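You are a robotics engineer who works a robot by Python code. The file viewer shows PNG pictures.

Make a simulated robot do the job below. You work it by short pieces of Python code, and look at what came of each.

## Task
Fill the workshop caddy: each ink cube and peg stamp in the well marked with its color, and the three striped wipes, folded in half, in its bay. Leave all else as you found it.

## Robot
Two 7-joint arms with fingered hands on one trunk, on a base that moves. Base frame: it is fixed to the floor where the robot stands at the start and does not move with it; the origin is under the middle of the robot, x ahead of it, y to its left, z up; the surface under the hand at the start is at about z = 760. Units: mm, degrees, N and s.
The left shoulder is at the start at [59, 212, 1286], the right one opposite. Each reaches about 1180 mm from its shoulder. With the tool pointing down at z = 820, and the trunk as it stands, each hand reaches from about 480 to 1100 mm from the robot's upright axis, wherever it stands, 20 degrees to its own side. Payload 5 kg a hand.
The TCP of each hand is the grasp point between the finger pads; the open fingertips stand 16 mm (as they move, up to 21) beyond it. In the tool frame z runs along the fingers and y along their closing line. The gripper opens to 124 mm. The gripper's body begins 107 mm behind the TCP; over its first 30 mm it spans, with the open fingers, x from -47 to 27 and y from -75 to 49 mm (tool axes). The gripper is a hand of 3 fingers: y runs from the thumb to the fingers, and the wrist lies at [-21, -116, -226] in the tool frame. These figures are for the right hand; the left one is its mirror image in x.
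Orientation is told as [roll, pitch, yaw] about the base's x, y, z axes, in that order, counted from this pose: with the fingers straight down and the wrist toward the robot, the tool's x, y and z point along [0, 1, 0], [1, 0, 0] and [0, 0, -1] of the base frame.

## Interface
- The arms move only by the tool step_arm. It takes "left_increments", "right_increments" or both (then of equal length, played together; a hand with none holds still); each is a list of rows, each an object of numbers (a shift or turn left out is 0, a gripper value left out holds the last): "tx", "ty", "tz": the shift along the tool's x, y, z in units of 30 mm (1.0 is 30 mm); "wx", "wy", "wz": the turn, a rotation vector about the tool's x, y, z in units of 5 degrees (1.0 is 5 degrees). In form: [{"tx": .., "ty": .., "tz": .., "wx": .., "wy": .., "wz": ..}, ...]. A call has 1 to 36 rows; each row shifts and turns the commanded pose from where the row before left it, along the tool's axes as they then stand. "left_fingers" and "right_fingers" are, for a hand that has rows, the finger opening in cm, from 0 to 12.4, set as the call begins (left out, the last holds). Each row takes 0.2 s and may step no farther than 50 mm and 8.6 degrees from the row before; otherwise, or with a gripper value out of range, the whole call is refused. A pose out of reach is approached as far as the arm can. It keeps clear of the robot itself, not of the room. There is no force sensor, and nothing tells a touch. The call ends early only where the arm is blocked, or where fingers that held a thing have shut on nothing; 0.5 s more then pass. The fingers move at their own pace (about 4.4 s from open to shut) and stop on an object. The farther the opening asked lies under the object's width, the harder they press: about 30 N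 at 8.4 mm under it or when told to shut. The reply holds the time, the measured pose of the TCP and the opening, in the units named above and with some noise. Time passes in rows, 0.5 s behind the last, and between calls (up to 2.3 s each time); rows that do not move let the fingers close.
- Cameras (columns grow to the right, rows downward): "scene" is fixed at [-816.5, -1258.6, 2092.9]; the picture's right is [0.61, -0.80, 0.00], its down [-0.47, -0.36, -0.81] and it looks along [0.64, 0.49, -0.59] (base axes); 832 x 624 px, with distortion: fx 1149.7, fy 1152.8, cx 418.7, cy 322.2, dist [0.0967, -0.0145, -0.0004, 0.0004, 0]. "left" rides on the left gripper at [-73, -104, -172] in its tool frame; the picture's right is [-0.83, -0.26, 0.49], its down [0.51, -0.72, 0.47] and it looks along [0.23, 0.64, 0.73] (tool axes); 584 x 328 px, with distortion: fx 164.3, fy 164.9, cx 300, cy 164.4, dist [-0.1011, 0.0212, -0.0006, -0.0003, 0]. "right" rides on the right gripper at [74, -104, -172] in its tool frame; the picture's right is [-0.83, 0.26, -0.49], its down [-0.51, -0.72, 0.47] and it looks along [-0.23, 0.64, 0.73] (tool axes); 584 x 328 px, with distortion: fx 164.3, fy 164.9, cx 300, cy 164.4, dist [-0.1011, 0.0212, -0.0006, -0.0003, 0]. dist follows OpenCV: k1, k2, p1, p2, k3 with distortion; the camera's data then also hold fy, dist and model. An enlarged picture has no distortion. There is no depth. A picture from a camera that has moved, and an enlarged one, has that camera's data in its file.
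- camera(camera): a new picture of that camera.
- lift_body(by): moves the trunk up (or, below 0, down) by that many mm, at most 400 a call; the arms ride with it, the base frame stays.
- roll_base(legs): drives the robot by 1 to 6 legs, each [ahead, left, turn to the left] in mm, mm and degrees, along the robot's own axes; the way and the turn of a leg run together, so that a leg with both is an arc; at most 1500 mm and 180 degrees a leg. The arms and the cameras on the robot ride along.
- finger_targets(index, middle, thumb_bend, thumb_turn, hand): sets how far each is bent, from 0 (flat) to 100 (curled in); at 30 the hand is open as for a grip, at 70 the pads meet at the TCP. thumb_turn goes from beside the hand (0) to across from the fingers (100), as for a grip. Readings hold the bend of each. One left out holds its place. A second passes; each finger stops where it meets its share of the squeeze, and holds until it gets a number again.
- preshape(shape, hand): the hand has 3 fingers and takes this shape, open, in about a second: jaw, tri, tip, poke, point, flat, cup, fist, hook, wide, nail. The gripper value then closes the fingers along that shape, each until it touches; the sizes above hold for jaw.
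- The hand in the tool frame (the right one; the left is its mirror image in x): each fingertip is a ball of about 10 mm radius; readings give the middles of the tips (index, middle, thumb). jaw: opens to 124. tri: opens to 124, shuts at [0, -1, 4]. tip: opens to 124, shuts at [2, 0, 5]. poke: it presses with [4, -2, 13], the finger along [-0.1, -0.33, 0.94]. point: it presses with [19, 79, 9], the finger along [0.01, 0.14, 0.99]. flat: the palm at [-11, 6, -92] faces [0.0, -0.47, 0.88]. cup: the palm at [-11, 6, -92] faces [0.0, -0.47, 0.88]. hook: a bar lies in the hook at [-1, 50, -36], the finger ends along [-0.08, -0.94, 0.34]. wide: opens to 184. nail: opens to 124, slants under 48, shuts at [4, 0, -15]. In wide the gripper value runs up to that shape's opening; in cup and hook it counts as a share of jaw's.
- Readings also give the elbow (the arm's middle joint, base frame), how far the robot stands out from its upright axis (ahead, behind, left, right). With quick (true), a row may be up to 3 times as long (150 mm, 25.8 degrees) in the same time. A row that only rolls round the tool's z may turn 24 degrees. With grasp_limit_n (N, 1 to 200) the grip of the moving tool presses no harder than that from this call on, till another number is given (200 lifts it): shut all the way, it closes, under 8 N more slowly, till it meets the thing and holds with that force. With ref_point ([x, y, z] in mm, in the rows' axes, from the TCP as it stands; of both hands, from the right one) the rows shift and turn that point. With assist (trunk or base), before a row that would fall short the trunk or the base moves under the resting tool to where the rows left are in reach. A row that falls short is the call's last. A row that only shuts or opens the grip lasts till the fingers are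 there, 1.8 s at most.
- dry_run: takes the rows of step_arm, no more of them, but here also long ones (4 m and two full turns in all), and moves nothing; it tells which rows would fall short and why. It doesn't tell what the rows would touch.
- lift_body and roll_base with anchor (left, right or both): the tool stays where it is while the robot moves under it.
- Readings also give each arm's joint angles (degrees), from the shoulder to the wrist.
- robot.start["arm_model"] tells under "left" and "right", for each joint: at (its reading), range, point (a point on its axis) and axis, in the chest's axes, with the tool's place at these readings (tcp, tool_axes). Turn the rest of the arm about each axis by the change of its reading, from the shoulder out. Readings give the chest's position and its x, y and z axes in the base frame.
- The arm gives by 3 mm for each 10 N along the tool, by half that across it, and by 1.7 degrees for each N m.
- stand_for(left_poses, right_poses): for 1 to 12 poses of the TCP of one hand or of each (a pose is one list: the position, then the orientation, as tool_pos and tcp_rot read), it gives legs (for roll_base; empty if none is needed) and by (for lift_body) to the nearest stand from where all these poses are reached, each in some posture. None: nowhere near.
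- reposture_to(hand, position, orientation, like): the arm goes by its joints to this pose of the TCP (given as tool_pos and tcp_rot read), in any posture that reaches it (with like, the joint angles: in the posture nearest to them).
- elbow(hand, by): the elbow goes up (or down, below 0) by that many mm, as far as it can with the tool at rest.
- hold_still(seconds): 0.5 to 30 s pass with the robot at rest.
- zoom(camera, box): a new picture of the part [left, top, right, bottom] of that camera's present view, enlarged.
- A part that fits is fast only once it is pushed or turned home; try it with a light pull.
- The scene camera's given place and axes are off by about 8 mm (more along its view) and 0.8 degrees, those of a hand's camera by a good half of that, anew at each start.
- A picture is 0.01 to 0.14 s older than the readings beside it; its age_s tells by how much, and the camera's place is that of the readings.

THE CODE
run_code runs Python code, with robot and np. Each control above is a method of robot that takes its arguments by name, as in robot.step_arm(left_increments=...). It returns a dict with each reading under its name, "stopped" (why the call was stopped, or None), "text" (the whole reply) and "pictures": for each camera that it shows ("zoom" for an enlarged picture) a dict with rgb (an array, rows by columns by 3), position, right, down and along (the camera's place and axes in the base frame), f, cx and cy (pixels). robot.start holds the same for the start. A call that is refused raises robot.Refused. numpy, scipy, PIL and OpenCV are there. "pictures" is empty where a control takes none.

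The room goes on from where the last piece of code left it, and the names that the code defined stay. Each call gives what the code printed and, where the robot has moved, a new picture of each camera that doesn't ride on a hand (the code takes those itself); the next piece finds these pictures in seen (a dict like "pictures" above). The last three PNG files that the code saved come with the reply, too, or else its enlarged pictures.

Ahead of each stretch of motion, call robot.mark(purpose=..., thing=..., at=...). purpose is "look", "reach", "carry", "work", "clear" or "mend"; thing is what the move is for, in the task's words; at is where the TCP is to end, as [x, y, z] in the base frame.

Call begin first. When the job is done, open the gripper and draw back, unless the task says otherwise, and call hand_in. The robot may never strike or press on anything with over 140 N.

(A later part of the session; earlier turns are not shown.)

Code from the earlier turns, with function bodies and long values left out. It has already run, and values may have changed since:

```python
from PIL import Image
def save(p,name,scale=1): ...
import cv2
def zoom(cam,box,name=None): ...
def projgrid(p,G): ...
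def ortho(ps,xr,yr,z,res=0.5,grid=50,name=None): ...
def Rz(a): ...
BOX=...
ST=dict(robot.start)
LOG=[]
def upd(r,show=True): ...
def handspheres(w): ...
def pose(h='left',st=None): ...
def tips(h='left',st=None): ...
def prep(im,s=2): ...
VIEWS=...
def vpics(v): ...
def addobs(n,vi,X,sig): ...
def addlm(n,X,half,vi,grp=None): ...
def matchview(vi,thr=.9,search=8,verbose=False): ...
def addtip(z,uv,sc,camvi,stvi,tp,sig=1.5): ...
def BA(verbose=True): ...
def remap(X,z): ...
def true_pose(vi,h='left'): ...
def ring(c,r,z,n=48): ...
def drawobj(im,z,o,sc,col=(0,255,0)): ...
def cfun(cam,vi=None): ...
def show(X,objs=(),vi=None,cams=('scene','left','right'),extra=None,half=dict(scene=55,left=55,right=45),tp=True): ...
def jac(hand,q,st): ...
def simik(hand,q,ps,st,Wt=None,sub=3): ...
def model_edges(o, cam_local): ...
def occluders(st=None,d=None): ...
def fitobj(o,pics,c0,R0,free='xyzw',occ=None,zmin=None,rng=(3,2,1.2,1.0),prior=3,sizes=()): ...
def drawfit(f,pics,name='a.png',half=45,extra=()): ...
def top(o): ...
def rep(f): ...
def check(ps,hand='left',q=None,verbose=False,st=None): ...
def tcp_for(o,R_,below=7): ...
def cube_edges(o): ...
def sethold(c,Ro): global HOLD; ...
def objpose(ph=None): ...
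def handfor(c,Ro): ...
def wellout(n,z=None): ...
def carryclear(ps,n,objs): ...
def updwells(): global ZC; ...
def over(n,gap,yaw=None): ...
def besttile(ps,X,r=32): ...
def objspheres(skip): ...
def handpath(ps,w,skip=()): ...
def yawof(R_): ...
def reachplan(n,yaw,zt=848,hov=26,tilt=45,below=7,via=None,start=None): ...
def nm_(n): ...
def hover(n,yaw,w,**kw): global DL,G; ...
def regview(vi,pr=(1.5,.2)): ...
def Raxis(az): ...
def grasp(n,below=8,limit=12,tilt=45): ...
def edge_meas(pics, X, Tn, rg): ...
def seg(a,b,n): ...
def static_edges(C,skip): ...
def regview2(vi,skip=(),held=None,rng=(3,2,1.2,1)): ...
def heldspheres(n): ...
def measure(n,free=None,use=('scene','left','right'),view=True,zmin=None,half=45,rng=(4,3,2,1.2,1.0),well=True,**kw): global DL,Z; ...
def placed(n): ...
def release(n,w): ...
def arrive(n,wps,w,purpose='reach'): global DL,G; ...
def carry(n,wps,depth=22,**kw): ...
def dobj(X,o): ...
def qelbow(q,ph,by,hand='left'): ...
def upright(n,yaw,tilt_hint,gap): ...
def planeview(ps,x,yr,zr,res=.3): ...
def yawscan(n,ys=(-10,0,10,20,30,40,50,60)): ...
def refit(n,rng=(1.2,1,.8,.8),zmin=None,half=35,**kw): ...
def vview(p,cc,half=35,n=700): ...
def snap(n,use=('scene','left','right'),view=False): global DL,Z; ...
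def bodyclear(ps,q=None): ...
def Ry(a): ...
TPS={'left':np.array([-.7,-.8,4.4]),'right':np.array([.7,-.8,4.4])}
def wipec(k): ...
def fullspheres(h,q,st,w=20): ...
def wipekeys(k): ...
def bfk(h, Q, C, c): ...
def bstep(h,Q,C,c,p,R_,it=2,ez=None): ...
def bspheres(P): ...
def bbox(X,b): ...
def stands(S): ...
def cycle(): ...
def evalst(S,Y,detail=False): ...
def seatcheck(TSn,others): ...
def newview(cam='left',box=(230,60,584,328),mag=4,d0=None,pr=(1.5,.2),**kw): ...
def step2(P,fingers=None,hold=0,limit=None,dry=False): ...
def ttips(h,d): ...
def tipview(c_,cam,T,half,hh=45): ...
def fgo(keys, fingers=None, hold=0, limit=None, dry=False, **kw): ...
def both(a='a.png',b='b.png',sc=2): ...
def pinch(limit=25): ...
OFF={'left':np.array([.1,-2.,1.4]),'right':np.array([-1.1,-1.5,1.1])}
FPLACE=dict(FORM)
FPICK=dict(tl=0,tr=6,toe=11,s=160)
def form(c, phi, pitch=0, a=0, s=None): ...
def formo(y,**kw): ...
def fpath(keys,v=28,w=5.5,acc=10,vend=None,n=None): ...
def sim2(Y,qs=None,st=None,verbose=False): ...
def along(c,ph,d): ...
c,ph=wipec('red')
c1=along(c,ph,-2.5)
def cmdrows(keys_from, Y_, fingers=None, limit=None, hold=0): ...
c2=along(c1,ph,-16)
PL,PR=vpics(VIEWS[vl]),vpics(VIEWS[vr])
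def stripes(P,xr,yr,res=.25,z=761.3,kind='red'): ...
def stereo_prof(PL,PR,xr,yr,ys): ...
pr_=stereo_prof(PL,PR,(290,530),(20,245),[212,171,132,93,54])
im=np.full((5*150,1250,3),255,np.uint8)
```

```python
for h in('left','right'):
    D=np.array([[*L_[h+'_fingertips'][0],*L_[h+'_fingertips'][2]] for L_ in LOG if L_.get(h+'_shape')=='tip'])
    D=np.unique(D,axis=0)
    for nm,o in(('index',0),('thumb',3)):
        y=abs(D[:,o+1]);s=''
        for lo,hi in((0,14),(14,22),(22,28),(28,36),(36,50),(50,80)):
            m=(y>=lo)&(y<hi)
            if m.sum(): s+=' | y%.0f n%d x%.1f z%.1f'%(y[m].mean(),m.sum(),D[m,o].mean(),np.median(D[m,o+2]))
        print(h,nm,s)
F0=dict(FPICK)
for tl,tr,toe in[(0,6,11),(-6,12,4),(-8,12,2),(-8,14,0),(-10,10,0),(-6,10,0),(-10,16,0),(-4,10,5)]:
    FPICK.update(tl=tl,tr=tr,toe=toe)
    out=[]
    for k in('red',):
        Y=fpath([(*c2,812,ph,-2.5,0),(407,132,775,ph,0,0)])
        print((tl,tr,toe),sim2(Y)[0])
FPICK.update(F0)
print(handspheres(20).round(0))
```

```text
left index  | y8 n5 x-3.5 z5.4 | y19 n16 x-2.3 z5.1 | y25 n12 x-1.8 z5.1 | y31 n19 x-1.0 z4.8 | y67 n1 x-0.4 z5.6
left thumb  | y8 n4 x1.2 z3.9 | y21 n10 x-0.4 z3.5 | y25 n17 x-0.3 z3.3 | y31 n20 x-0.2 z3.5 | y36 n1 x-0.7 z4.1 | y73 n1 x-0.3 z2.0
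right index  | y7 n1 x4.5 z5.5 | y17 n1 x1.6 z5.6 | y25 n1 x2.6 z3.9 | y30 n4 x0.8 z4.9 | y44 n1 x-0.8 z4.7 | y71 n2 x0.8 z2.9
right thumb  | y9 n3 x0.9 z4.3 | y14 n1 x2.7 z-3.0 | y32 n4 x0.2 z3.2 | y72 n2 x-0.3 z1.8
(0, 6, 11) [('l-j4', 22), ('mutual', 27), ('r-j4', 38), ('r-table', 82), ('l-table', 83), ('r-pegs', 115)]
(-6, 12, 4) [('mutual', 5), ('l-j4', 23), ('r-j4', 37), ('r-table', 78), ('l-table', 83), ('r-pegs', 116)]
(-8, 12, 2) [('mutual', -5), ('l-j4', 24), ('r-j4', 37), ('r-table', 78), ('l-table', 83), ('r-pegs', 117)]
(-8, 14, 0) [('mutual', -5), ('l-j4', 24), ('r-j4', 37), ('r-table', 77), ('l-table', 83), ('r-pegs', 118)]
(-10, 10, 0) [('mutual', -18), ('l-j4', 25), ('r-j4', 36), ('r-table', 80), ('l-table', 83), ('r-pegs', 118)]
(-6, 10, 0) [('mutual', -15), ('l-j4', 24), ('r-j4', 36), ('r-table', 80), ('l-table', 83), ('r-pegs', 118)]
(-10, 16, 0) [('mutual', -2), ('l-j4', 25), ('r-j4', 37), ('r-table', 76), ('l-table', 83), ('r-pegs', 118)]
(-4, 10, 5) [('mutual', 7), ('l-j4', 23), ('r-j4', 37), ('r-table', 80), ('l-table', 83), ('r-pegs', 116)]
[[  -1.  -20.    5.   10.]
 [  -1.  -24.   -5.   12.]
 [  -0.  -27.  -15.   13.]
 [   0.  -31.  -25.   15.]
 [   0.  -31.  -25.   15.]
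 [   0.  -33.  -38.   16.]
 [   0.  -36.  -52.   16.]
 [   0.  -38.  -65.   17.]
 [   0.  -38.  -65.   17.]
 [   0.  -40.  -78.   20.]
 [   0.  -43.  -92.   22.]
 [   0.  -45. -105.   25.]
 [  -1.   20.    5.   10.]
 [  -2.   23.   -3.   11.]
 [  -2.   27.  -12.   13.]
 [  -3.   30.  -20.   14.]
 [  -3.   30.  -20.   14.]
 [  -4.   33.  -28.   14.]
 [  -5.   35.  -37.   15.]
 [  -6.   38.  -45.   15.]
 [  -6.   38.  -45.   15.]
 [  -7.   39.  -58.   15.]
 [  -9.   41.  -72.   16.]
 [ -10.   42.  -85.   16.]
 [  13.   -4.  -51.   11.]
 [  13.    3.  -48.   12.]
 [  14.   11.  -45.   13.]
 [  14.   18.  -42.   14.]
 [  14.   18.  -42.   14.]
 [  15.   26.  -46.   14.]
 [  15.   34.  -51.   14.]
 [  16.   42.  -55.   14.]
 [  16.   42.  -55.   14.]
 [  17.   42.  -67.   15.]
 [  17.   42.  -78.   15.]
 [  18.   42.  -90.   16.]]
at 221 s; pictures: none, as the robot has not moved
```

```python
for tl,tr,toe in[(0,6,11),(6,12,4),(8,12,2),(8,14,0),(10,10,0),(6,10,0),(4,10,5),(6,12,2),(5,12,0)]:
    FPICK.update(tl=tl,tr=tr,toe=toe)
    Y=fpath([(*c2,812,ph,-2.5,0),(407,132,775,ph,0,0)])
    a_=sim2(Y)[0]
    Y=fpath([(*c2,812,ph,-2.5,0),(407,132,830,ph,0,0),(*wipec('cream')[0],775,ph,0,0),(*wipec('tealw')[0],775,ph,0,0)])
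    print((tl,tr,toe),a_[:3],sim2(Y)[0][:4])
FPICK.update(F0)
```

```text
(0, 6, 11) [('l-j4', 22), ('mutual', 27), ('r-j4', 38)] [('l-j4', 21), ('l-j2', 22), ('mutual', 27), ('r-j4', 36)]
(6, 12, 4) [('l-j4', 22), ('r-j4', 37), ('mutual', 38)] [('l-j4', 20), ('l-j2', 23), ('r-j4', 36), ('mutual', 38)]
(8, 12, 2) [('l-j4', 21), ('mutual', 37), ('r-j4', 37)] [('l-j4', 20), ('l-j2', 24), ('r-j4', 36), ('mutual', 37)]
(8, 14, 0) [('l-j4', 21), ('mutual', 36), ('r-j4', 37)] [('l-j4', 20), ('l-j2', 23), ('r-j4', 35), ('mutual', 36)]
(10, 10, 0) [('l-j4', 21), ('mutual', 29), ('r-j4', 36)] [('l-j4', 20), ('l-j2', 24), ('mutual', 29), ('r-j4', 35)]
(6, 10, 0) [('mutual', 17), ('l-j4', 21), ('r-j4', 36)] [('mutual', 17), ('l-j4', 20), ('l-j2', 22), ('r-j4', 35)]
(4, 10, 5) [('l-j4', 22), ('mutual', 29), ('r-j4', 37)] [('l-j4', 20), ('l-j2', 23), ('mutual', 29), ('r-j4', 36)]
(6, 12, 2) [('l-j4', 22), ('mutual', 30), ('r-j4', 37)] [('l-j4', 20), ('l-j2', 23), ('mutual', 30), ('r-j4', 36)]
(5, 12, 0) [('mutual', 20), ('l-j4', 22), ('r-j4', 36)] [('mutual', 20), ('l-j4', 20), ('l-j2', 22), ('r-j4', 35)]
at 221 s; pictures: none, as the robot has not moved
```

```python
FPICK.update(tl=7,tr=10,toe=3);OFF['right']=np.array([-1.1,-0.5,-0.2])
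robot.mark(purpose='mend',thing='red striped wipe',at=[407.,215.,772.])
K0=(*c2,812,ph,-2.5,0);K1=(407,135,768.3,ph,.5,0)
keys=[K0,(406,134.5,800,ph,0,0),(407,135,785,ph,.5,0),K1]
print(sim2(fpath(keys,v=4.2,acc=3))[0],len(fpath(keys,v=4.2,acc=3)))
r=fgo(keys,fingers=60,v=4.2,acc=3)
def rep():
    for h in('left','right'):
        p,R_=pose(h);print(h,'pos',p,'slope %.2f'%np.degrees(np.arcsin(R_[2,1])),'w',ST[h+'_width'],ST[h+'_bend'],ST[h+'_fingertips'][::2],(tips(h)[[0,2]]+OFF[h]).round(1).tolist())
rep()
zoom('left',(330,60,470,165),'a.png');zoom('right',(130,70,270,175),'b.png')
```

```text
[('l-j4', 21), ('mutual', 32), ('r-j4', 36), ('l-table', 74), ('r-table', 74), ('r-pegs', 117)] 13
Traceback (most recent call last):
  File "code108", line 7, in <module>
    r=fgo(keys,fingers=60,v=4.2,acc=3)
  File "code89", line 10, in fgo
    return step2(P,fingers,hold,limit)
  File "code87", line 8, in step2
    r=upd(robot.step_arm(**a))
          ~~~~~~~~~~~~~~^^^^^
Refused: 60 is not a number from 0 to 12.4
at 221 s; pictures: none, as the robot has not moved
```

```python
r=fgo(keys,fingers=6.0,v=4.2,acc=3)
def rep():
    for h in('left','right'):
        p,R_=pose(h);print(h,'pos',p,'slope %.2f'%np.degrees(np.arcsin(R_[2,1])),'w',ST[h+'_width'],ST[h+'_bend'],ST[h+'_fingertips'][::2],(tips(h)[[0,2]]+OFF[h]).round(1).tolist())
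rep()
zoom('left',(330,60,470,165),'a.png');zoom('right',(130,70,270,175),'b.png')
```

```text
left err [ 0.   -0.85  2.81] pos [411.7, 217.2, 774.0] w 60.2 elbow [285.1, 682.0, 1172.8] q [92.9, 55.1, -106.5, 119.6, 21.2, -65.3, 105.1] tips [[-0.4, 39.0, 4.6], [-0.5, -41.2, 2.2]]
right err [0.15 0.25 2.78] pos [405.1, 54.4, 775.5] w 60.4 elbow [-62.2, -276.1, 976.1] q [63.9, 31.5, -64.4, 104.5, 30.9, -61.8, 48.2] tips [[-0.2, 40.3, 5.0], [0.1, -40.7, 2.7]]
left pos [411.7 217.2 774. ] slope 0.20 w 60.2 [50.0, 93.0, 50.0, 100.0] [[-0.4, 39.0, 4.6], [-0.5, -41.2, 2.2]] [[450.5, 210.2, 771.0], [370.8, 218.8, 773.1]]
right pos [405.1  54.4 775.5] slope 0.10 w 60.4 [50.0, 93.0, 50.0, 100.0] [[-0.2, 40.3, 5.0], [0.1, -40.7, 2.7]] [[444.3, 54.7, 770.4], [363.3, 54.3, 772.6]]
at 224 s; pictures: scene, a.png, b.png
```

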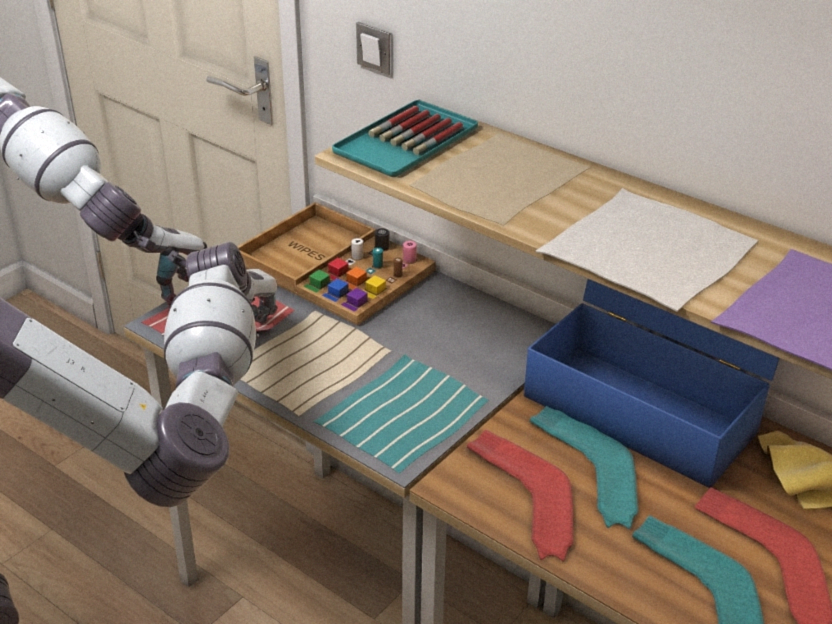

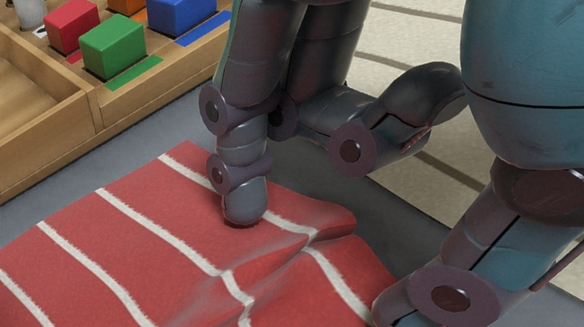

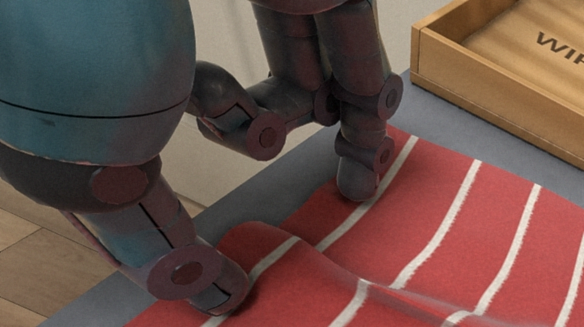

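```python
c1=np.array(K1[:2],float)
Y_=[(*along(c1,ph,-d),768.1,ph,pt,0) for d,pt in zip((2.7,5.4,8.1,10.8,13.5,16.2,18.5),(-.3,-.6,-.7,-.8,-.9,-1,-1))]
r=upd(robot.step_arm(**cmdrows(K1,Y_,2.2,200)));K2=Y_[-1]
rep()
zoom('left',(330,70,470,175),'a.png');zoom('right',(130,80,270,185),'b.png')
```

```text
left pos [393.9 219.2 772.6] slope -0.60 w 18.2 [69.0, 100.0, 68.0, 100.0] [[-3.0, 14.1, 2.9], [-1.0, -5.8, -0.2]] [[407.7, 212.4, 771.3], [388.1, 216.8, 774.4]]
right pos [386.3  55.  773.3] slope -1.10 w 16.4 [71.0, 100.0, 66.0, 100.0] [[4.3, 9.1, 2.2], [0.6, -10.6, 1.2]] [[394.3, 59.2, 771.5], [374.6, 55.3, 772.2]]
at 226 s; pictures: scene, a.png, b.png
```

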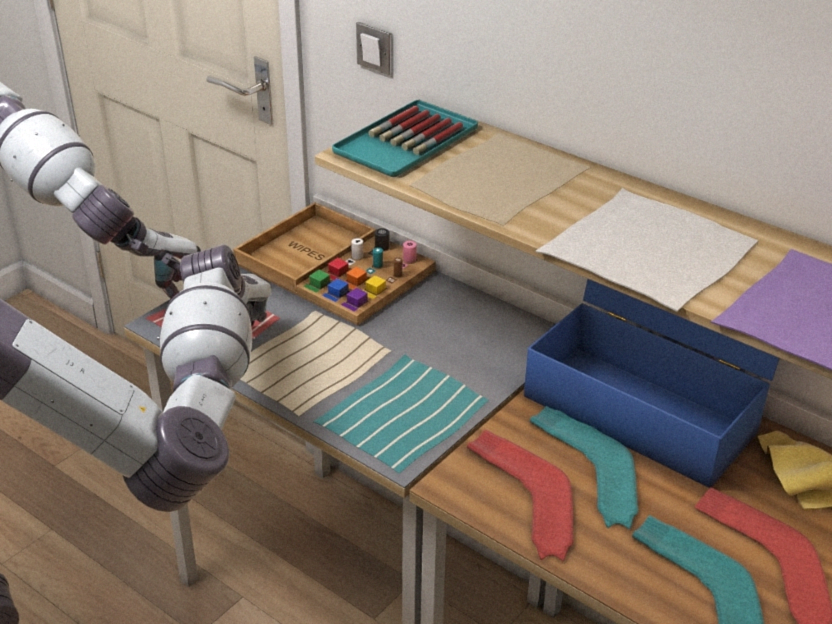

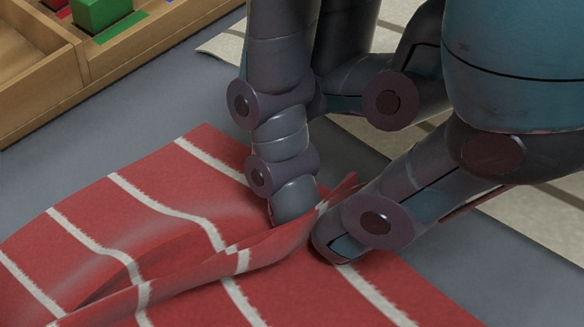

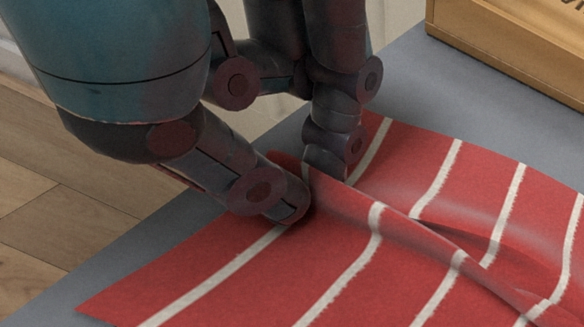

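```python
zoom('left',(380,100,440,145),'a.png');zoom('right',(170,105,230,150),'b.png');save(robot.camera(camera='right')['pictures']['right'],'c.png',2)
```

```text
at 227 s; pictures: a.png, b.png, c.png
```

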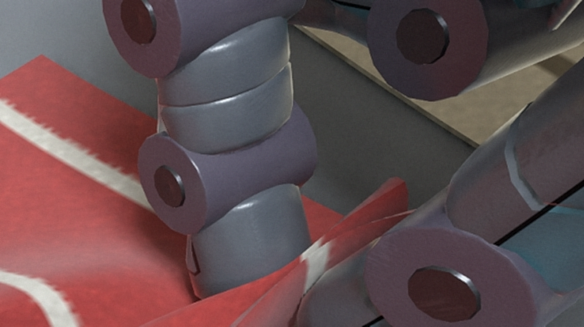

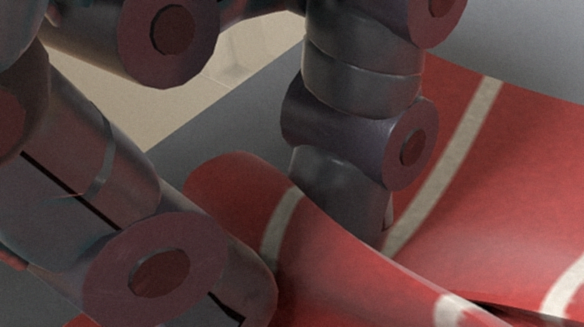

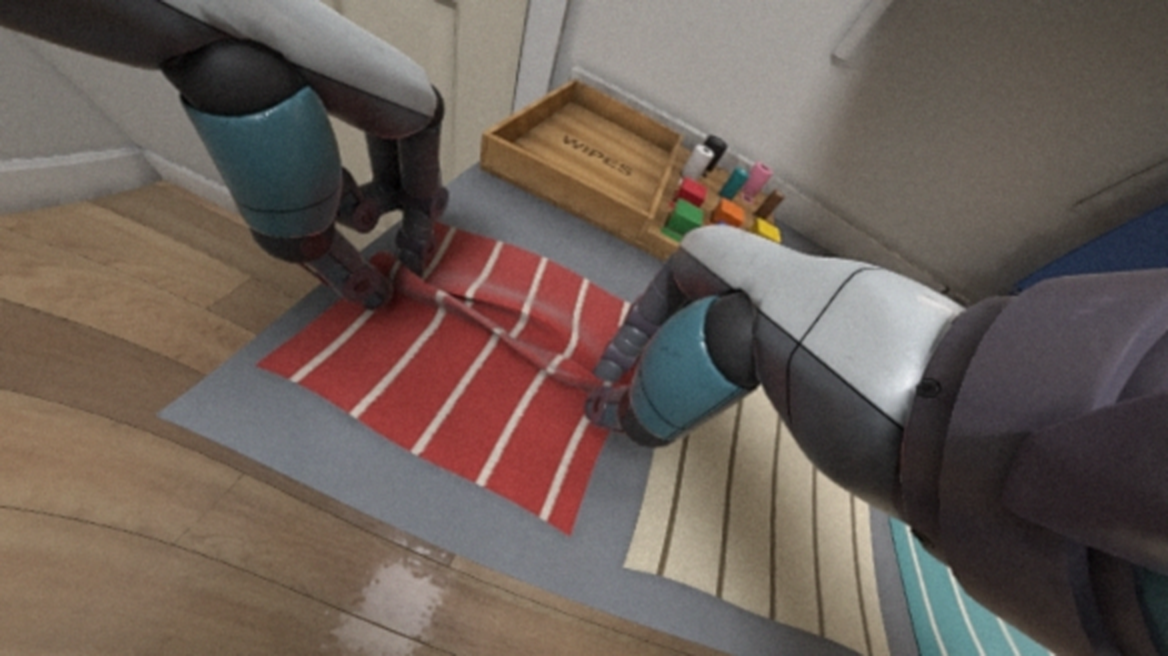

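```python
vl=newview('left',(210,20,584,328),d0=VIEWS[62]['d']);vr=newview('right',(100,30,480,328),d0=VIEWS[63]['d'])
PL,PR=vpics(VIEWS[vl]),vpics(VIEWS[vr])
oa=ortho(PL,(270,520),(10,255),761.3,.4,20,'a.png');ob=ortho(PR,(270,520),(10,255),761.3,.4,20,'b.png')
def profplot(pr_,name,x0=285):
    im=np.full((len(pr_)*170,1250,3),255,np.uint8)
    for i,o in enumerate(pr_):
        y0=170*i+150;cv2.line(im,(0,y0),(1250,y0),(180,180,180),1)
        for dz in(5,10,15,20,25): cv2.line(im,(0,y0-5*dz),(1250,y0-5*dz),(230,230,230),1)
        for x in range(300,540,20): cv2.line(im,((x-x0)*5,y0-130),((x-x0)*5,y0+5),(230,230,230),1);cv2.putText(im,str(x),((x-x0)*5-12,y0+18),0,.4,(0,0,0),1)
        for p in o: cv2.circle(im,(int((p[0]-x0)*5),int(y0-(p[2]-760)*5)),1,(200,0,0),-1)
    Image.fromarray(im).save(name)
profplot(stereo_prof(PL,PR,(290,530),(20,245),[214,175,135,95,56]),'c.png')
```

```text
view 64 left matches 4 rms 0.4 d [ 0.78 -2.18  1.38 -0.08 -0.03 -0.02]
view 65 right matches 2 rms 0.28 d [-0.89 -1.58  0.87 -0.03  0.03  0.02]
at 227 s; pictures: a.png, b.png, c.png
```

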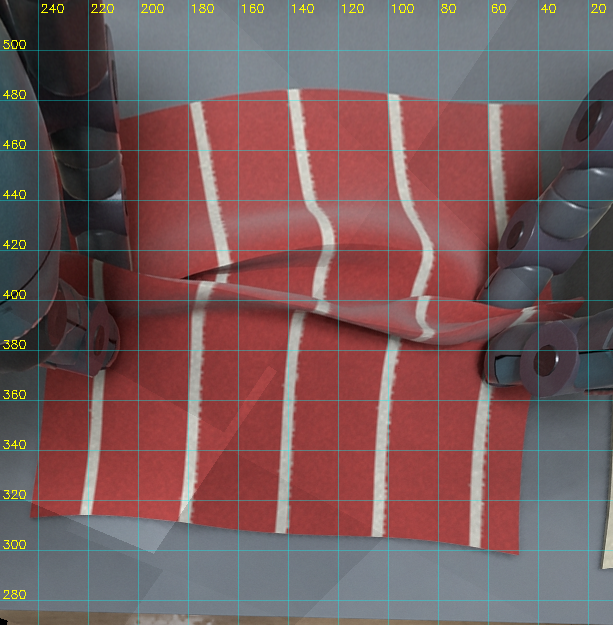

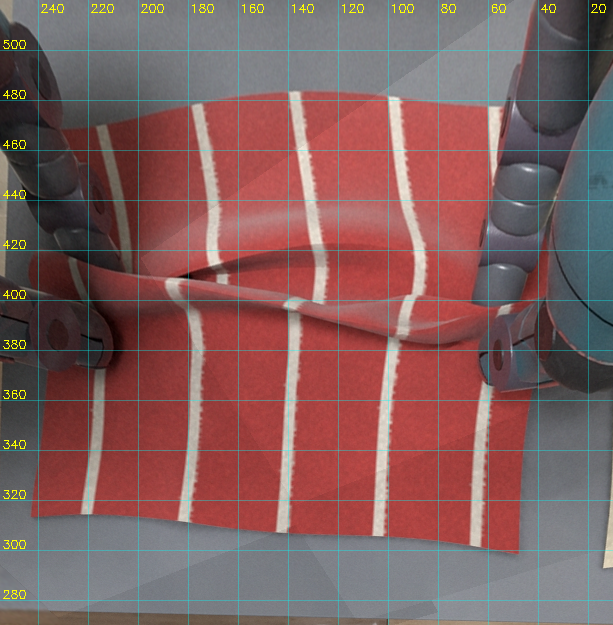

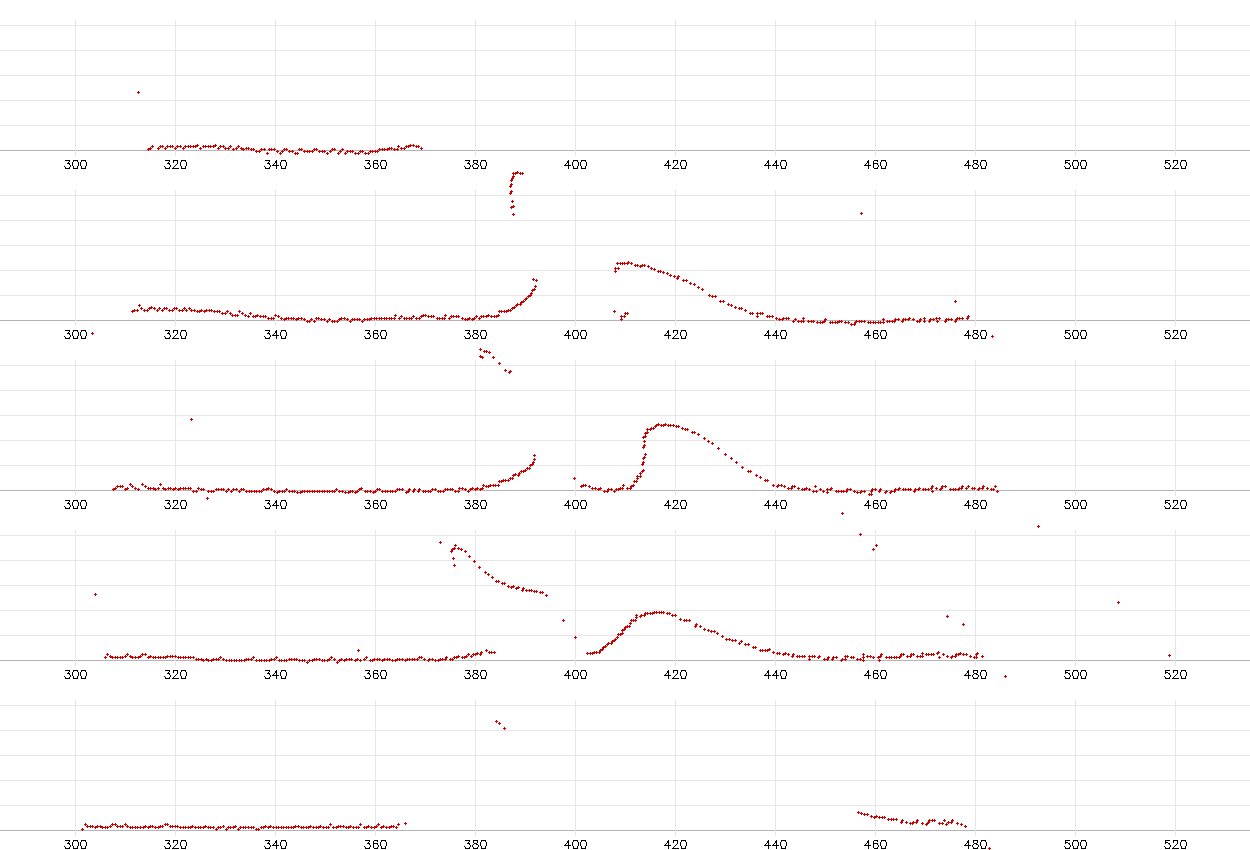

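```python
robot.mark(purpose='carry',thing='red striped wipe',at=[681.,205.,797.])
c2=np.array(K2[:2])
Y_=[(*c2,z,ph,-1,0) for z in(768.5,769.2,770,771,773,777,784,793,803,811,815)]
r=upd(robot.step_arm(**cmdrows(K2,Y_,0,15)));K3=Y_[-1]
rep()
both()
```

```text
left pos [394.  219.8 818.3] slope -0.70 w 10.6 [69.0, 100.0, 72.0, 100.0] [[-2.7, 13.1, 4.1], [-0.4, -7.2, 1.8]] [[406.8, 213.3, 815.8], [386.9, 217.9, 818.1]]
right pos [386.7  54.5 819.7] slope -1.10 w 8.0 [70.0, 100.0, 68.0, 100.0] [[2.8, 10.2, 4.0], [1.1, -11.1, 1.8]] [[395.7, 57.5, 815.9], [374.5, 55.4, 818.1]]
at 230 s; pictures: scene, a.png, b.png
```

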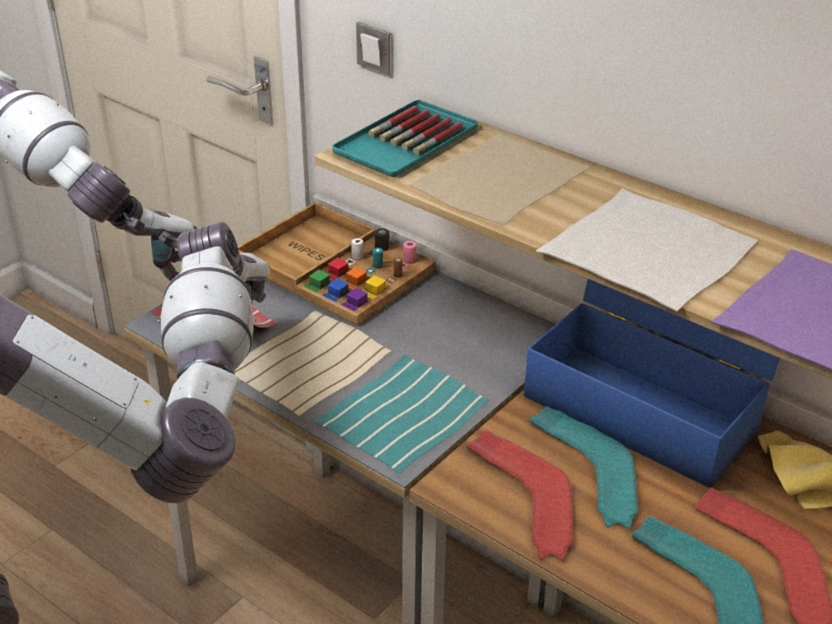

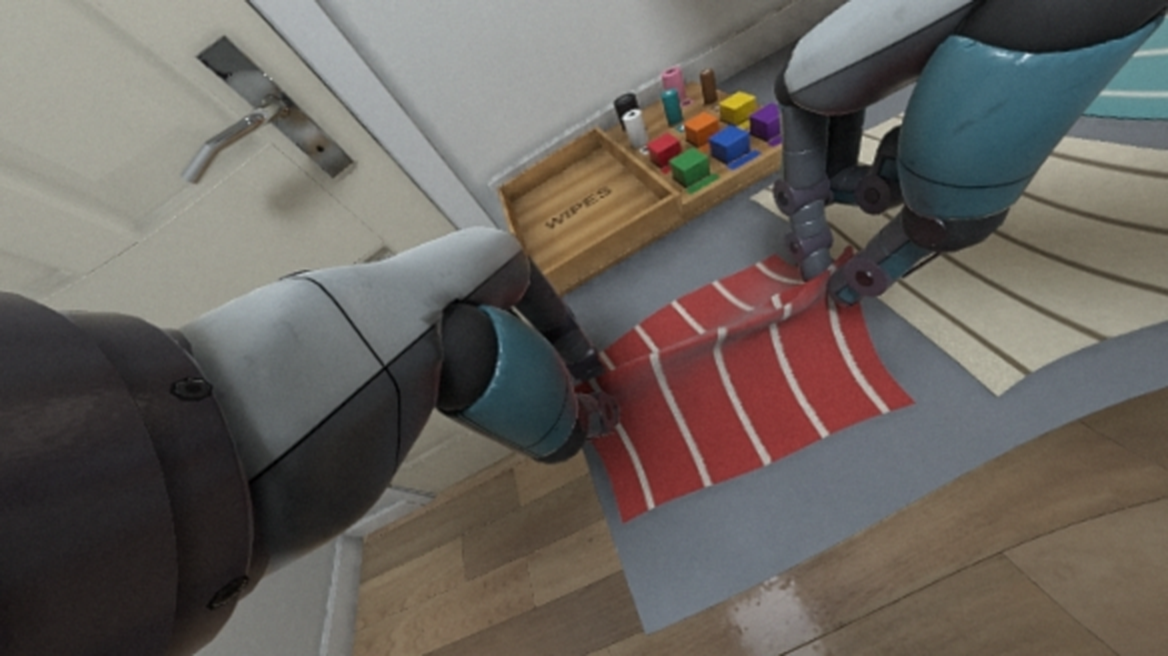

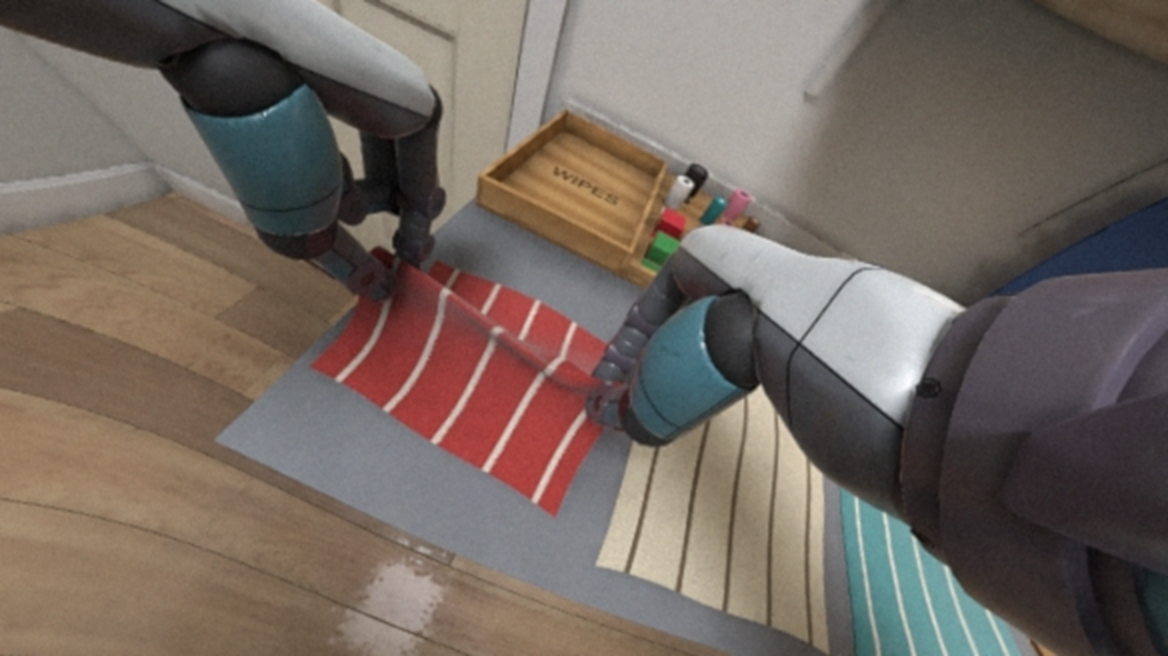

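```python
print(BOX['wall2'],BOX['handle'],BOX.get('rail'),BOX['shelf'])
FP0=dict(FPLACE)
def placekeys(K,cx=672,y0=90,zt=915):
    return [K,(K[0]+8,K[1],880,K[3]-4,0,.05),(445,140,zt,-27,0,.3),(560,150,zt+5,-68,0,.75),(cx,100,zt,-91.4,0,1),(cx,y0,875,-91.4,0,1),(cx+1,150,845,-91.4,10,1),(cx+2,205,797,-91.4,20,1)]
for tl,tr,toe in[(-19,38,6),(-14,30,4),(-10,26,4),(-6,22,4),(-2,18,4),(2,14,4)]:
    FPLACE.update(tl=tl,tr=tr,toe=toe)
    print((tl,tr,toe),sim2(fpath(placekeys(K3),v=20,w=4))[0])
FPLACE.update(FP0)
```

```text
([828, 0, 0], [900, 2000, 2500]) ([803, 400, 985], [870, 550, 1015]) ([803.5, -2000, 740], [900, 2000, 808]) ([510, -1500, 1091], [830, -34, 1122])
(-19, 38, 6) [('r-j2', 8), ('r-j6', 14), ('mutual', 16), ('l-j4', 16), ('l-j5', 26), ('r-j4', 28)]
(-14, 30, 4) [('mutual', -1), ('r-j2', 4), ('r-j6', 8), ('l-handle', 12), ('l-j4', 16), ('l-j5', 27)]
(-10, 26, 4) [('mutual', -6), ('l-handle', -3), ('r-j2', 2), ('r-j6', 6), ('l-j4', 16), ('l-wall2', 20)]
(-6, 22, 4) [('mutual', -14), ('l-handle', -14), ('r-j2', 0), ('r-j6', 4), ('l-wall2', 4), ('l-j4', 7)]
(-2, 18, 4) [('l-j3', -10696), ('l-j7', -10410), ('l-j4', -356), ('mutual', -43), ('l-handle', -12), ('l-wall2', -8)]
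(2, 14, 4) [('mutual', -41), ('l-j4', -30), ('l-wall2', -11), ('r-j2', -5), ('r-j6', 0), ('l-handle', 8)]
at 230 s; pictures: none, as the robot has not moved
```

```python
def placekeys(K,cx=676,y0=100,zt=918):
    return [K,(K[0]+8,K[1],880,K[3]-4,0,.05),(445,140,zt,-27,0,.3),(560,150,zt+5,-68,0,.75),(cx,y0+6,zt-8,-91.4,0,1),(cx,y0,865,-91.4,0,1),(cx+1,145,838,-91.4,10,1),(cx+2,180,793,-91.4,20,1)]
keys=placekeys(K3)
print(sim2(fpath(keys,v=20,w=4))[0])
Y=fpath(keys[:5],v=20,w=4,acc=8);print(len(Y))
sim2(Y,verbose=True)
print(fgo(keys[:5],dry=True,v=20,w=4,acc=8))
```

```text
[('r-j2', 10), ('r-j6', 14), ('mutual', 16), ('l-j4', 16), ('l-j5', 27), ('r-j4', 28)]
30
[389. 136. 820.  -3.  -1.   0.] [  96.   58. -105.  125.   26.  -69.  103.] [ 66.  33. -63. 110.  34. -68.  50.] [('l-j4', 19), ('mutual', 32), ('r-j4', 34)]
[389. 136. 833.  -3.  -1.   0.] [  97.   58. -104.  126.   27.  -69.  102.] [ 66.  33. -63. 111.  34. -69.  50.] [('l-j4', 18), ('mutual', 32), ('r-j4', 33)]
[391. 136. 851.  -4.  -0.   0.] [  98.   59. -104.  127.   29.  -70.  101.] [ 67.  33. -62. 113.  35. -70.  51.] [('l-j4', 17), ('r-j4', 31), ('mutual', 32)]
[394. 136. 869.  -5.  -0.   0.] [ 100.   59. -103.  128.   31.  -70.   98.] [ 68.  33. -61. 114.  35. -72.  53.] [('l-j4', 16), ('r-j4', 30), ('mutual', 32)]
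[399. 136. 886.  -8.   0.   0.] [ 102.   60. -103.  127.   33.  -68.   94.] [ 68.  33. -60. 115.  35. -74.  56.] [('l-j4', 17), ('r-j4', 29), ('mutual', 33)]
[407. 137. 897. -12.   0.   0.] [ 104.   60. -103.  126.   36.  -66.   88.] [ 68.  32. -59. 115.  33. -76.  59.] [('l-j4', 18), ('r-j4', 29), ('mutual', 34)]
[416. 137. 905. -15.   0.   0.] [ 106.   60. -103.  124.   39.  -64.   82.] [ 68.  32. -58. 116.  32. -78.  63.] [('l-j4', 20), ('r-j4', 28), ('mutual', 35)]
[425. 138. 911. -19.   0.   0.] [ 107.   60. -104.  122.   41.  -61.   77.] [ 68.  31. -58. 116.  30. -80.  66.] [('l-j4', 22), ('r-j4', 28), ('mutual', 36)]
[434. 139. 915. -22.   0.   0.] [ 108.   60. -104.  120.   43.  -58.   71.] [ 67.  30. -57. 116.  29. -81.  70.] [('l-j4', 24), ('r-j4', 28), ('mutual', 38)]
[443. 140. 918. -26.   0.   0.] [ 110.   59. -105.  118.   45.  -56.   66.] [ 67.  29. -57. 116.  26. -83.  73.] [('l-j4', 26), ('r-j4', 28), ('mutual', 39)]
[452. 141. 919. -30.   0.   0.] [ 110.   59. -105.  116.   48.  -53.   60.] [ 66.  28. -56. 116.  24. -84.  76.] [('r-j4', 28), ('l-j4', 28), ('mutual', 40)]
[461. 142. 919. -33.   0.   0.] [ 111.   58. -106.  114.   50.  -51.   54.] [ 66.  26. -56. 116.  22. -86.  80.] [('r-j4', 28), ('l-j4', 30), ('mutual', 42)]
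[470. 143. 920. -37.   0.   0.] [ 112.   57. -106.  111.   53.  -48.   48.] [ 65.  25. -56. 116.  19. -87.  83.] [('r-j6', 28), ('l-j4', 33), ('mutual', 43)]
[480. 144. 921. -41.   0.   0.] [ 113.   57. -107.  109.   55.  -46.   42.] [ 65.  24. -56. 115.  17. -89.  86.] [('r-j6', 26), ('l-j4', 35), ('mutual', 44)]
[489. 145. 921. -44.   0.   0.] [ 113.   56. -108.  106.   59.  -43.   36.] [ 64.  22. -56. 115.  14. -90.  89.] [('r-j6', 25), ('l-j4', 38), ('mutual', 46)]
[499. 146. 922. -48.   0.   1.] [ 114.   55. -108.  104.   62.  -41.   29.] [ 64.  21. -56. 114.  12. -92.  92.] [('r-j6', 23), ('l-j3', 39), ('mutual', 47)]
[509. 147. 922. -52.   0.   1.] [ 115.   54. -109.  101.   66.  -39.   22.] [ 64.  19. -56. 113.   9. -93.  95.] [('r-j6', 22), ('l-j3', 38), ('mutual', 49)]
[519. 148. 923. -55.   0.   1.] [ 115.   53. -110.   99.   71.  -37.   14.] [ 63.  17. -56. 112.   6. -95.  98.] [('r-j6', 20), ('l-j3', 37), ('mutual', 50)]
[530. 149. 923. -59.   0.   1.] [ 115.   52. -110.   96.   76.  -35.    6.] [ 63.  15. -57. 111.   4. -96. 101.] [('r-j6', 19), ('l-j3', 37), ('mutual', 52)]
[542. 150. 923. -63.   0.   1.] [ 115.   51. -110.   93.   81.  -34.   -3.] [ 63.  13. -57. 109.   1. -98. 104.] [('r-j6', 17), ('l-j3', 37), ('mutual', 53)]
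[554. 150. 923. -66.   0.   1.] [ 115.   49. -109.   90.   87.  -34.  -12.] [ 63.  11. -57. 107.  -1. -99. 107.] [('r-j6', 16), ('l-j3', 38), ('mutual', 55)]
[568. 150. 923. -70.   0.   1.] [ 113.   48. -108.   86.   92.  -34.  -22.] [  63.    9.  -57.  105.   -4. -100.  109.] [('r-j6', 15), ('l-j3', 39), ('mutual', 57)]
[584. 147. 922. -74.   0.   1.] [ 112.   46. -106.   82.   98.  -35.  -32.] [  64.    7.  -57.  102.   -6. -100.  112.] [('r-j6', 15), ('l-j3', 41), ('mutual', 59)]
[600. 142. 921. -77.   0.   1.] [ 110.   44. -103.   77.  103.  -36.  -41.] [  64.    5.  -57.   99.   -8. -101.  114.] [('r-j6', 14), ('l-j3', 44), ('mutual', 60)]
[616. 135. 919. -81.   0.   1.] [ 108.   42. -101.   72.  107.  -38.  -50.] [  65.    4.  -57.   96.  -10. -101.  117.] [('r-j6', 14), ('l-j3', 46), ('mutual', 62)]
[631. 128. 917. -84.   0.   1.] [107.  39. -98.  67. 110. -40. -57.] [  65.    2.  -56.   93.  -12. -100.  119.] [('r-j6', 15), ('l-j3', 49), ('mutual', 61)]
[647. 121. 914. -86.   0.   1.] [105.  37. -96.  62. 113. -43. -64.] [  66.    1.  -56.   89.  -13. -100.  121.] [('r-j6', 15), ('l-j3', 51), ('mutual', 54)]
[662. 113. 912. -89.   0.   1.] [104.  34. -94.  56. 115. -45. -71.] [ 67.  -1. -56.  86. -14. -99. 123.] [('r-j6', 16), ('mutual', 44), ('l-j5', 49)]
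[672. 108. 911. -91.   0.   1.] [103.  31. -92.  52. 117. -47. -76.] [ 67.  -2. -55.  84. -15. -99. 124.] [('r-j6', 16), ('mutual', 37), ('l-j5', 47)]
[676. 106. 910. -91.   0.   1.] [103.  30. -92.  50. 117. -48. -77.] [ 67.  -2. -55.  83. -15. -99. 125.] [('r-j6', 16), ('mutual', 34), ('l-j5', 47)]
every row is in reach
left fingertips at the last pose, as now bent (base frame): [[752.0, 93.0, 905.0], [745.0, 110.0, 981.0], [756.0, 112.0, 908.0]]
right fingertips at the last pose, as now bent (base frame): [[599.0, 99.0, 912.0], [540.0, 107.0, 961.0], [595.0, 119.0, 912.0]]
at 230 s; pictures: scene
```

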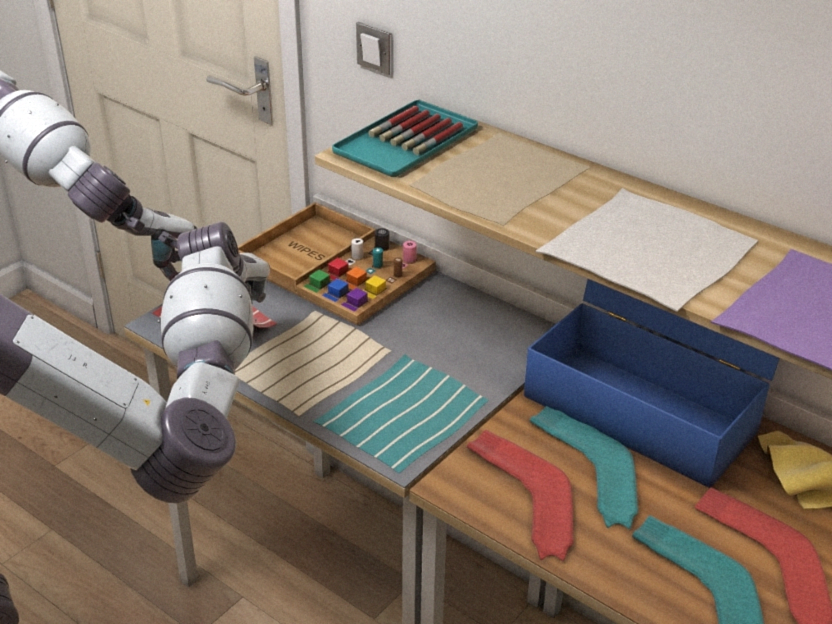

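```python
r=fgo(keys[:4],v=20,w=4,acc=8);K4=keys[3]
rep()
print(sim2(fpath(keys[3:],v=20,w=4))[0])
both()
```

```text
left err [ 1.35 -0.42 -2.05] pos [635.4, 180.7, 924.0] w 10.4 elbow [328.9, 628.0, 1281.2] q [113.8, 48.8, -108.4, 88.0, 88.8, -33.6, -16.1] tips [[-3.4, 12.1, 4.9], [-0.4, -7.2, 1.8]]
right err [-0.54  0.79 -0.31] pos [484.2, 119.3, 926.3] w 8.0 elbow [27.1, -132.9, 936.8] q [63.4, 10.5, -57.2, 106.6, -2.7, -99.3, 107.7] tips [[2.8, 10.2, 4.0], [-1.0, -10.8, 2.1]]
left pos [635.4 180.7 924. ] slope 0.10 w 10.4 [69.0, 100.0, 72.0, 100.0] [[-3.4, 12.1, 4.9], [-0.4, -7.2, 1.8]] [[636.9, 166.5, 919.9], [633.4, 185.6, 923.5]]
right pos [484.2 119.3 926.3] slope 0.20 w 8.0 [70.0, 100.0, 68.0, 100.0] [[2.8, 10.2, 4.0], [-1.0, -10.8, 2.1]] [[491.7, 111.8, 924.1], [478.3, 128.5, 923.7]]
[('r-j2', 10), ('r-j6', 15), ('mutual', 16), ('l-j5', 27), ('l-handle', 30), ('l-j3', 39)]
at 235 s; pictures: scene, a.png, b.png
```

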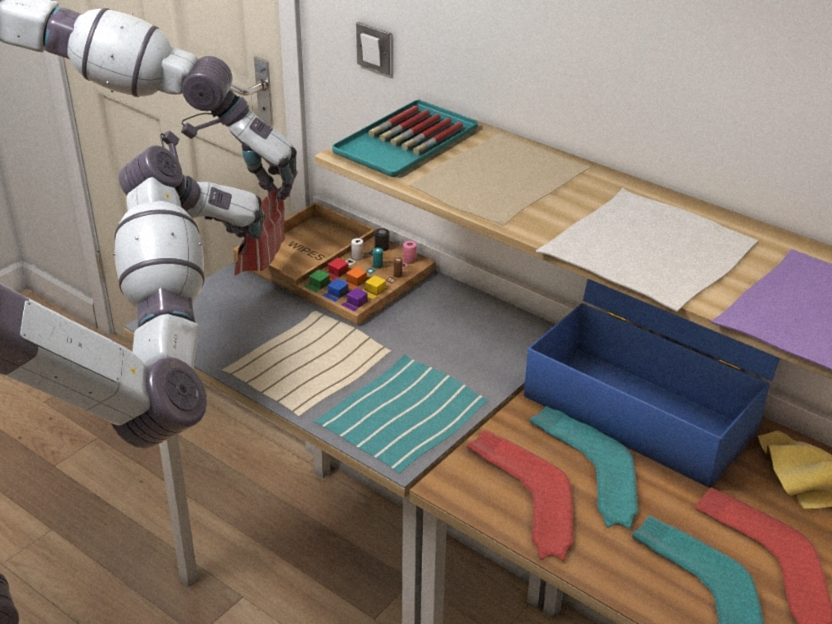

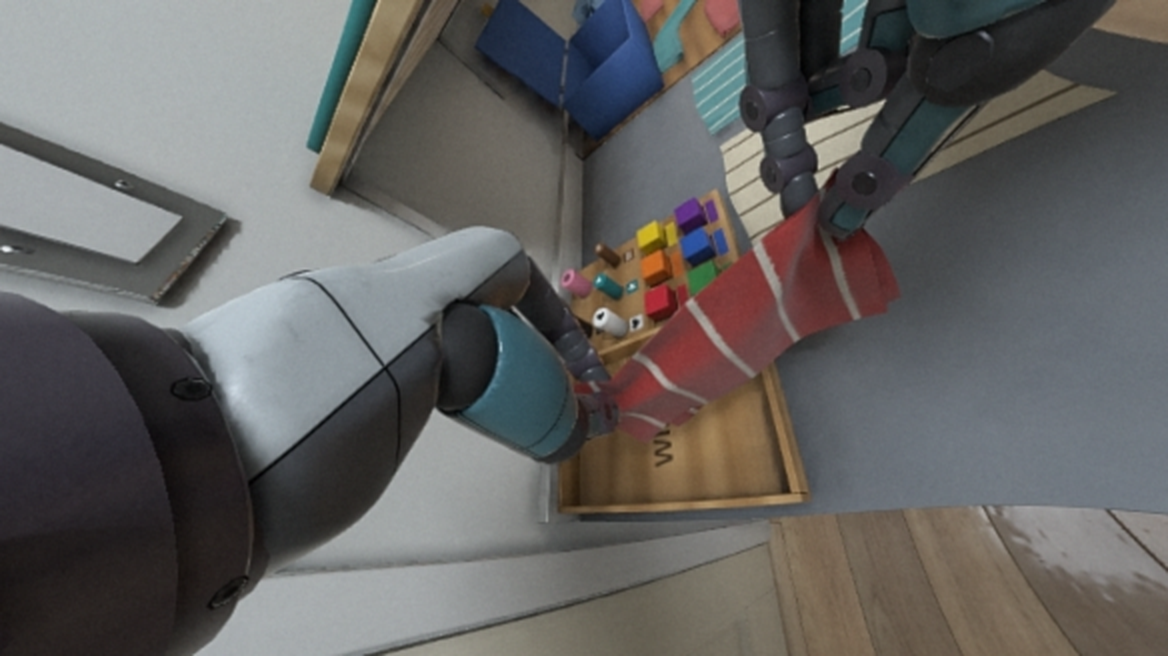

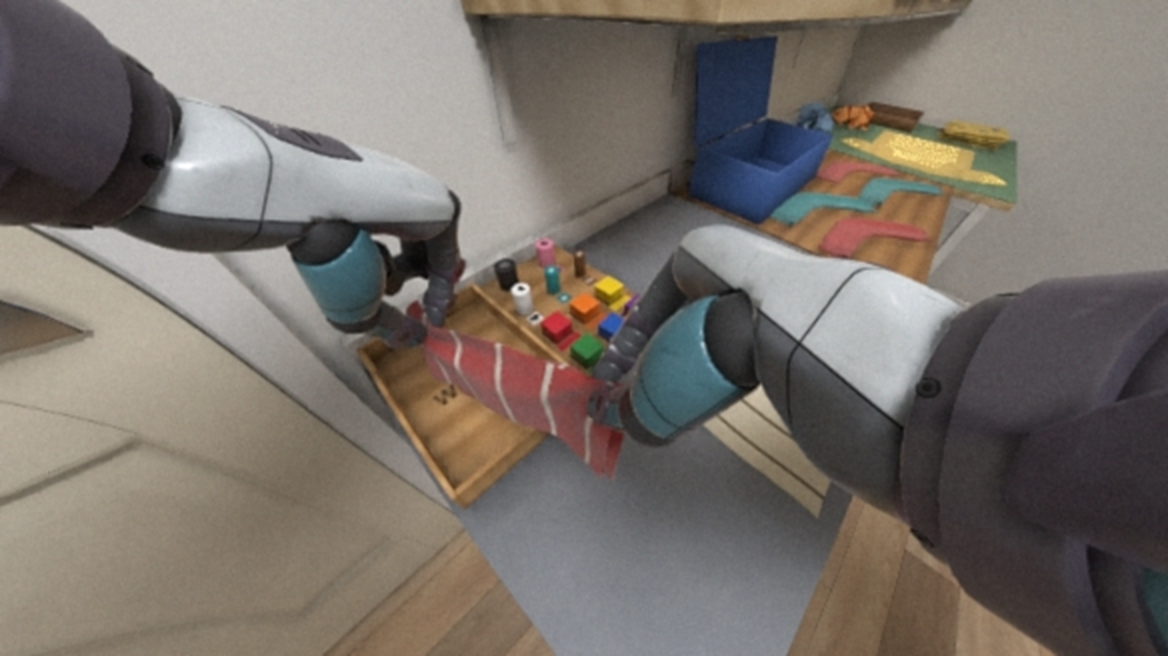

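```python
zs=zoom('scene',(190,160,350,280),'a.png')
def planeview(P,c,ph,us,zs_,res=.4,name=None,off=0):
    # picture of the vertical plane through the pinch line
    u=np.arange(us[0],us[1],res);z=np.arange(zs_[1],zs_[0],-res);U,Z=np.meshgrid(u,z);d=Rz(ph)@[0,1,0];n=Rz(ph)@[1,0,0]
    G=np.stack([c[0]+U*d[0]+off*n[0],c[1]+U*d[1]+off*n[1],Z],-1);out=np.zeros(G.shape[:2]+(3,),np.uint8);best=np.zeros(G.shape[:2])
    for p in P:
        a,b=projgrid(p,G);h,w=p['rgb'].shape[:2];m=(a>1)&(a<w-2)&(b>1)&(b<h-2)&(p['f']>best);im=cv2.remap(p['rgb'],a,b,cv2.INTER_CUBIC);out[m]=im[m];best[m]=p['f']
    for zz in np.arange(np.ceil(zs_[0]/20)*20,zs_[1],20):
        r_=int((zs_[1]-zz)/res);ov=out.copy();cv2.line(ov,(0,r_),(out.shape[1],r_),(0,255,255),1);out=cv2.addWeighted(ov,.35,out,.65,0);cv2.putText(out,str(int(zz)),(2,r_-2),0,.4,(255,255,0),1)
    for uu in np.arange(np.ceil(us[0]/20)*20,us[1],20):
        c_=int((uu-us[0])/res);ov=out.copy();cv2.line(ov,(c_,0),(c_,out.shape[0]),(0,255,255),1);out=cv2.addWeighted(ov,.35,out,.65,0);cv2.putText(out,str(int(uu)),(c_+2,12),0,.4,(255,255,0),1)
    if name: Image.fromarray(out).save(name)
    return out
planeview([cfun('scene')(zs)],K4[:2],K4[3],(-140,140),(790,970),name='b.png')
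zl=zoom('left',(280,80,480,240));planeview([cfun('left',vl)(zl)],K4[:2],K4[3],(-140,140),(790,970),name='c.png');
```

```text
at 235 s; pictures: a.png, b.png, c.png
```

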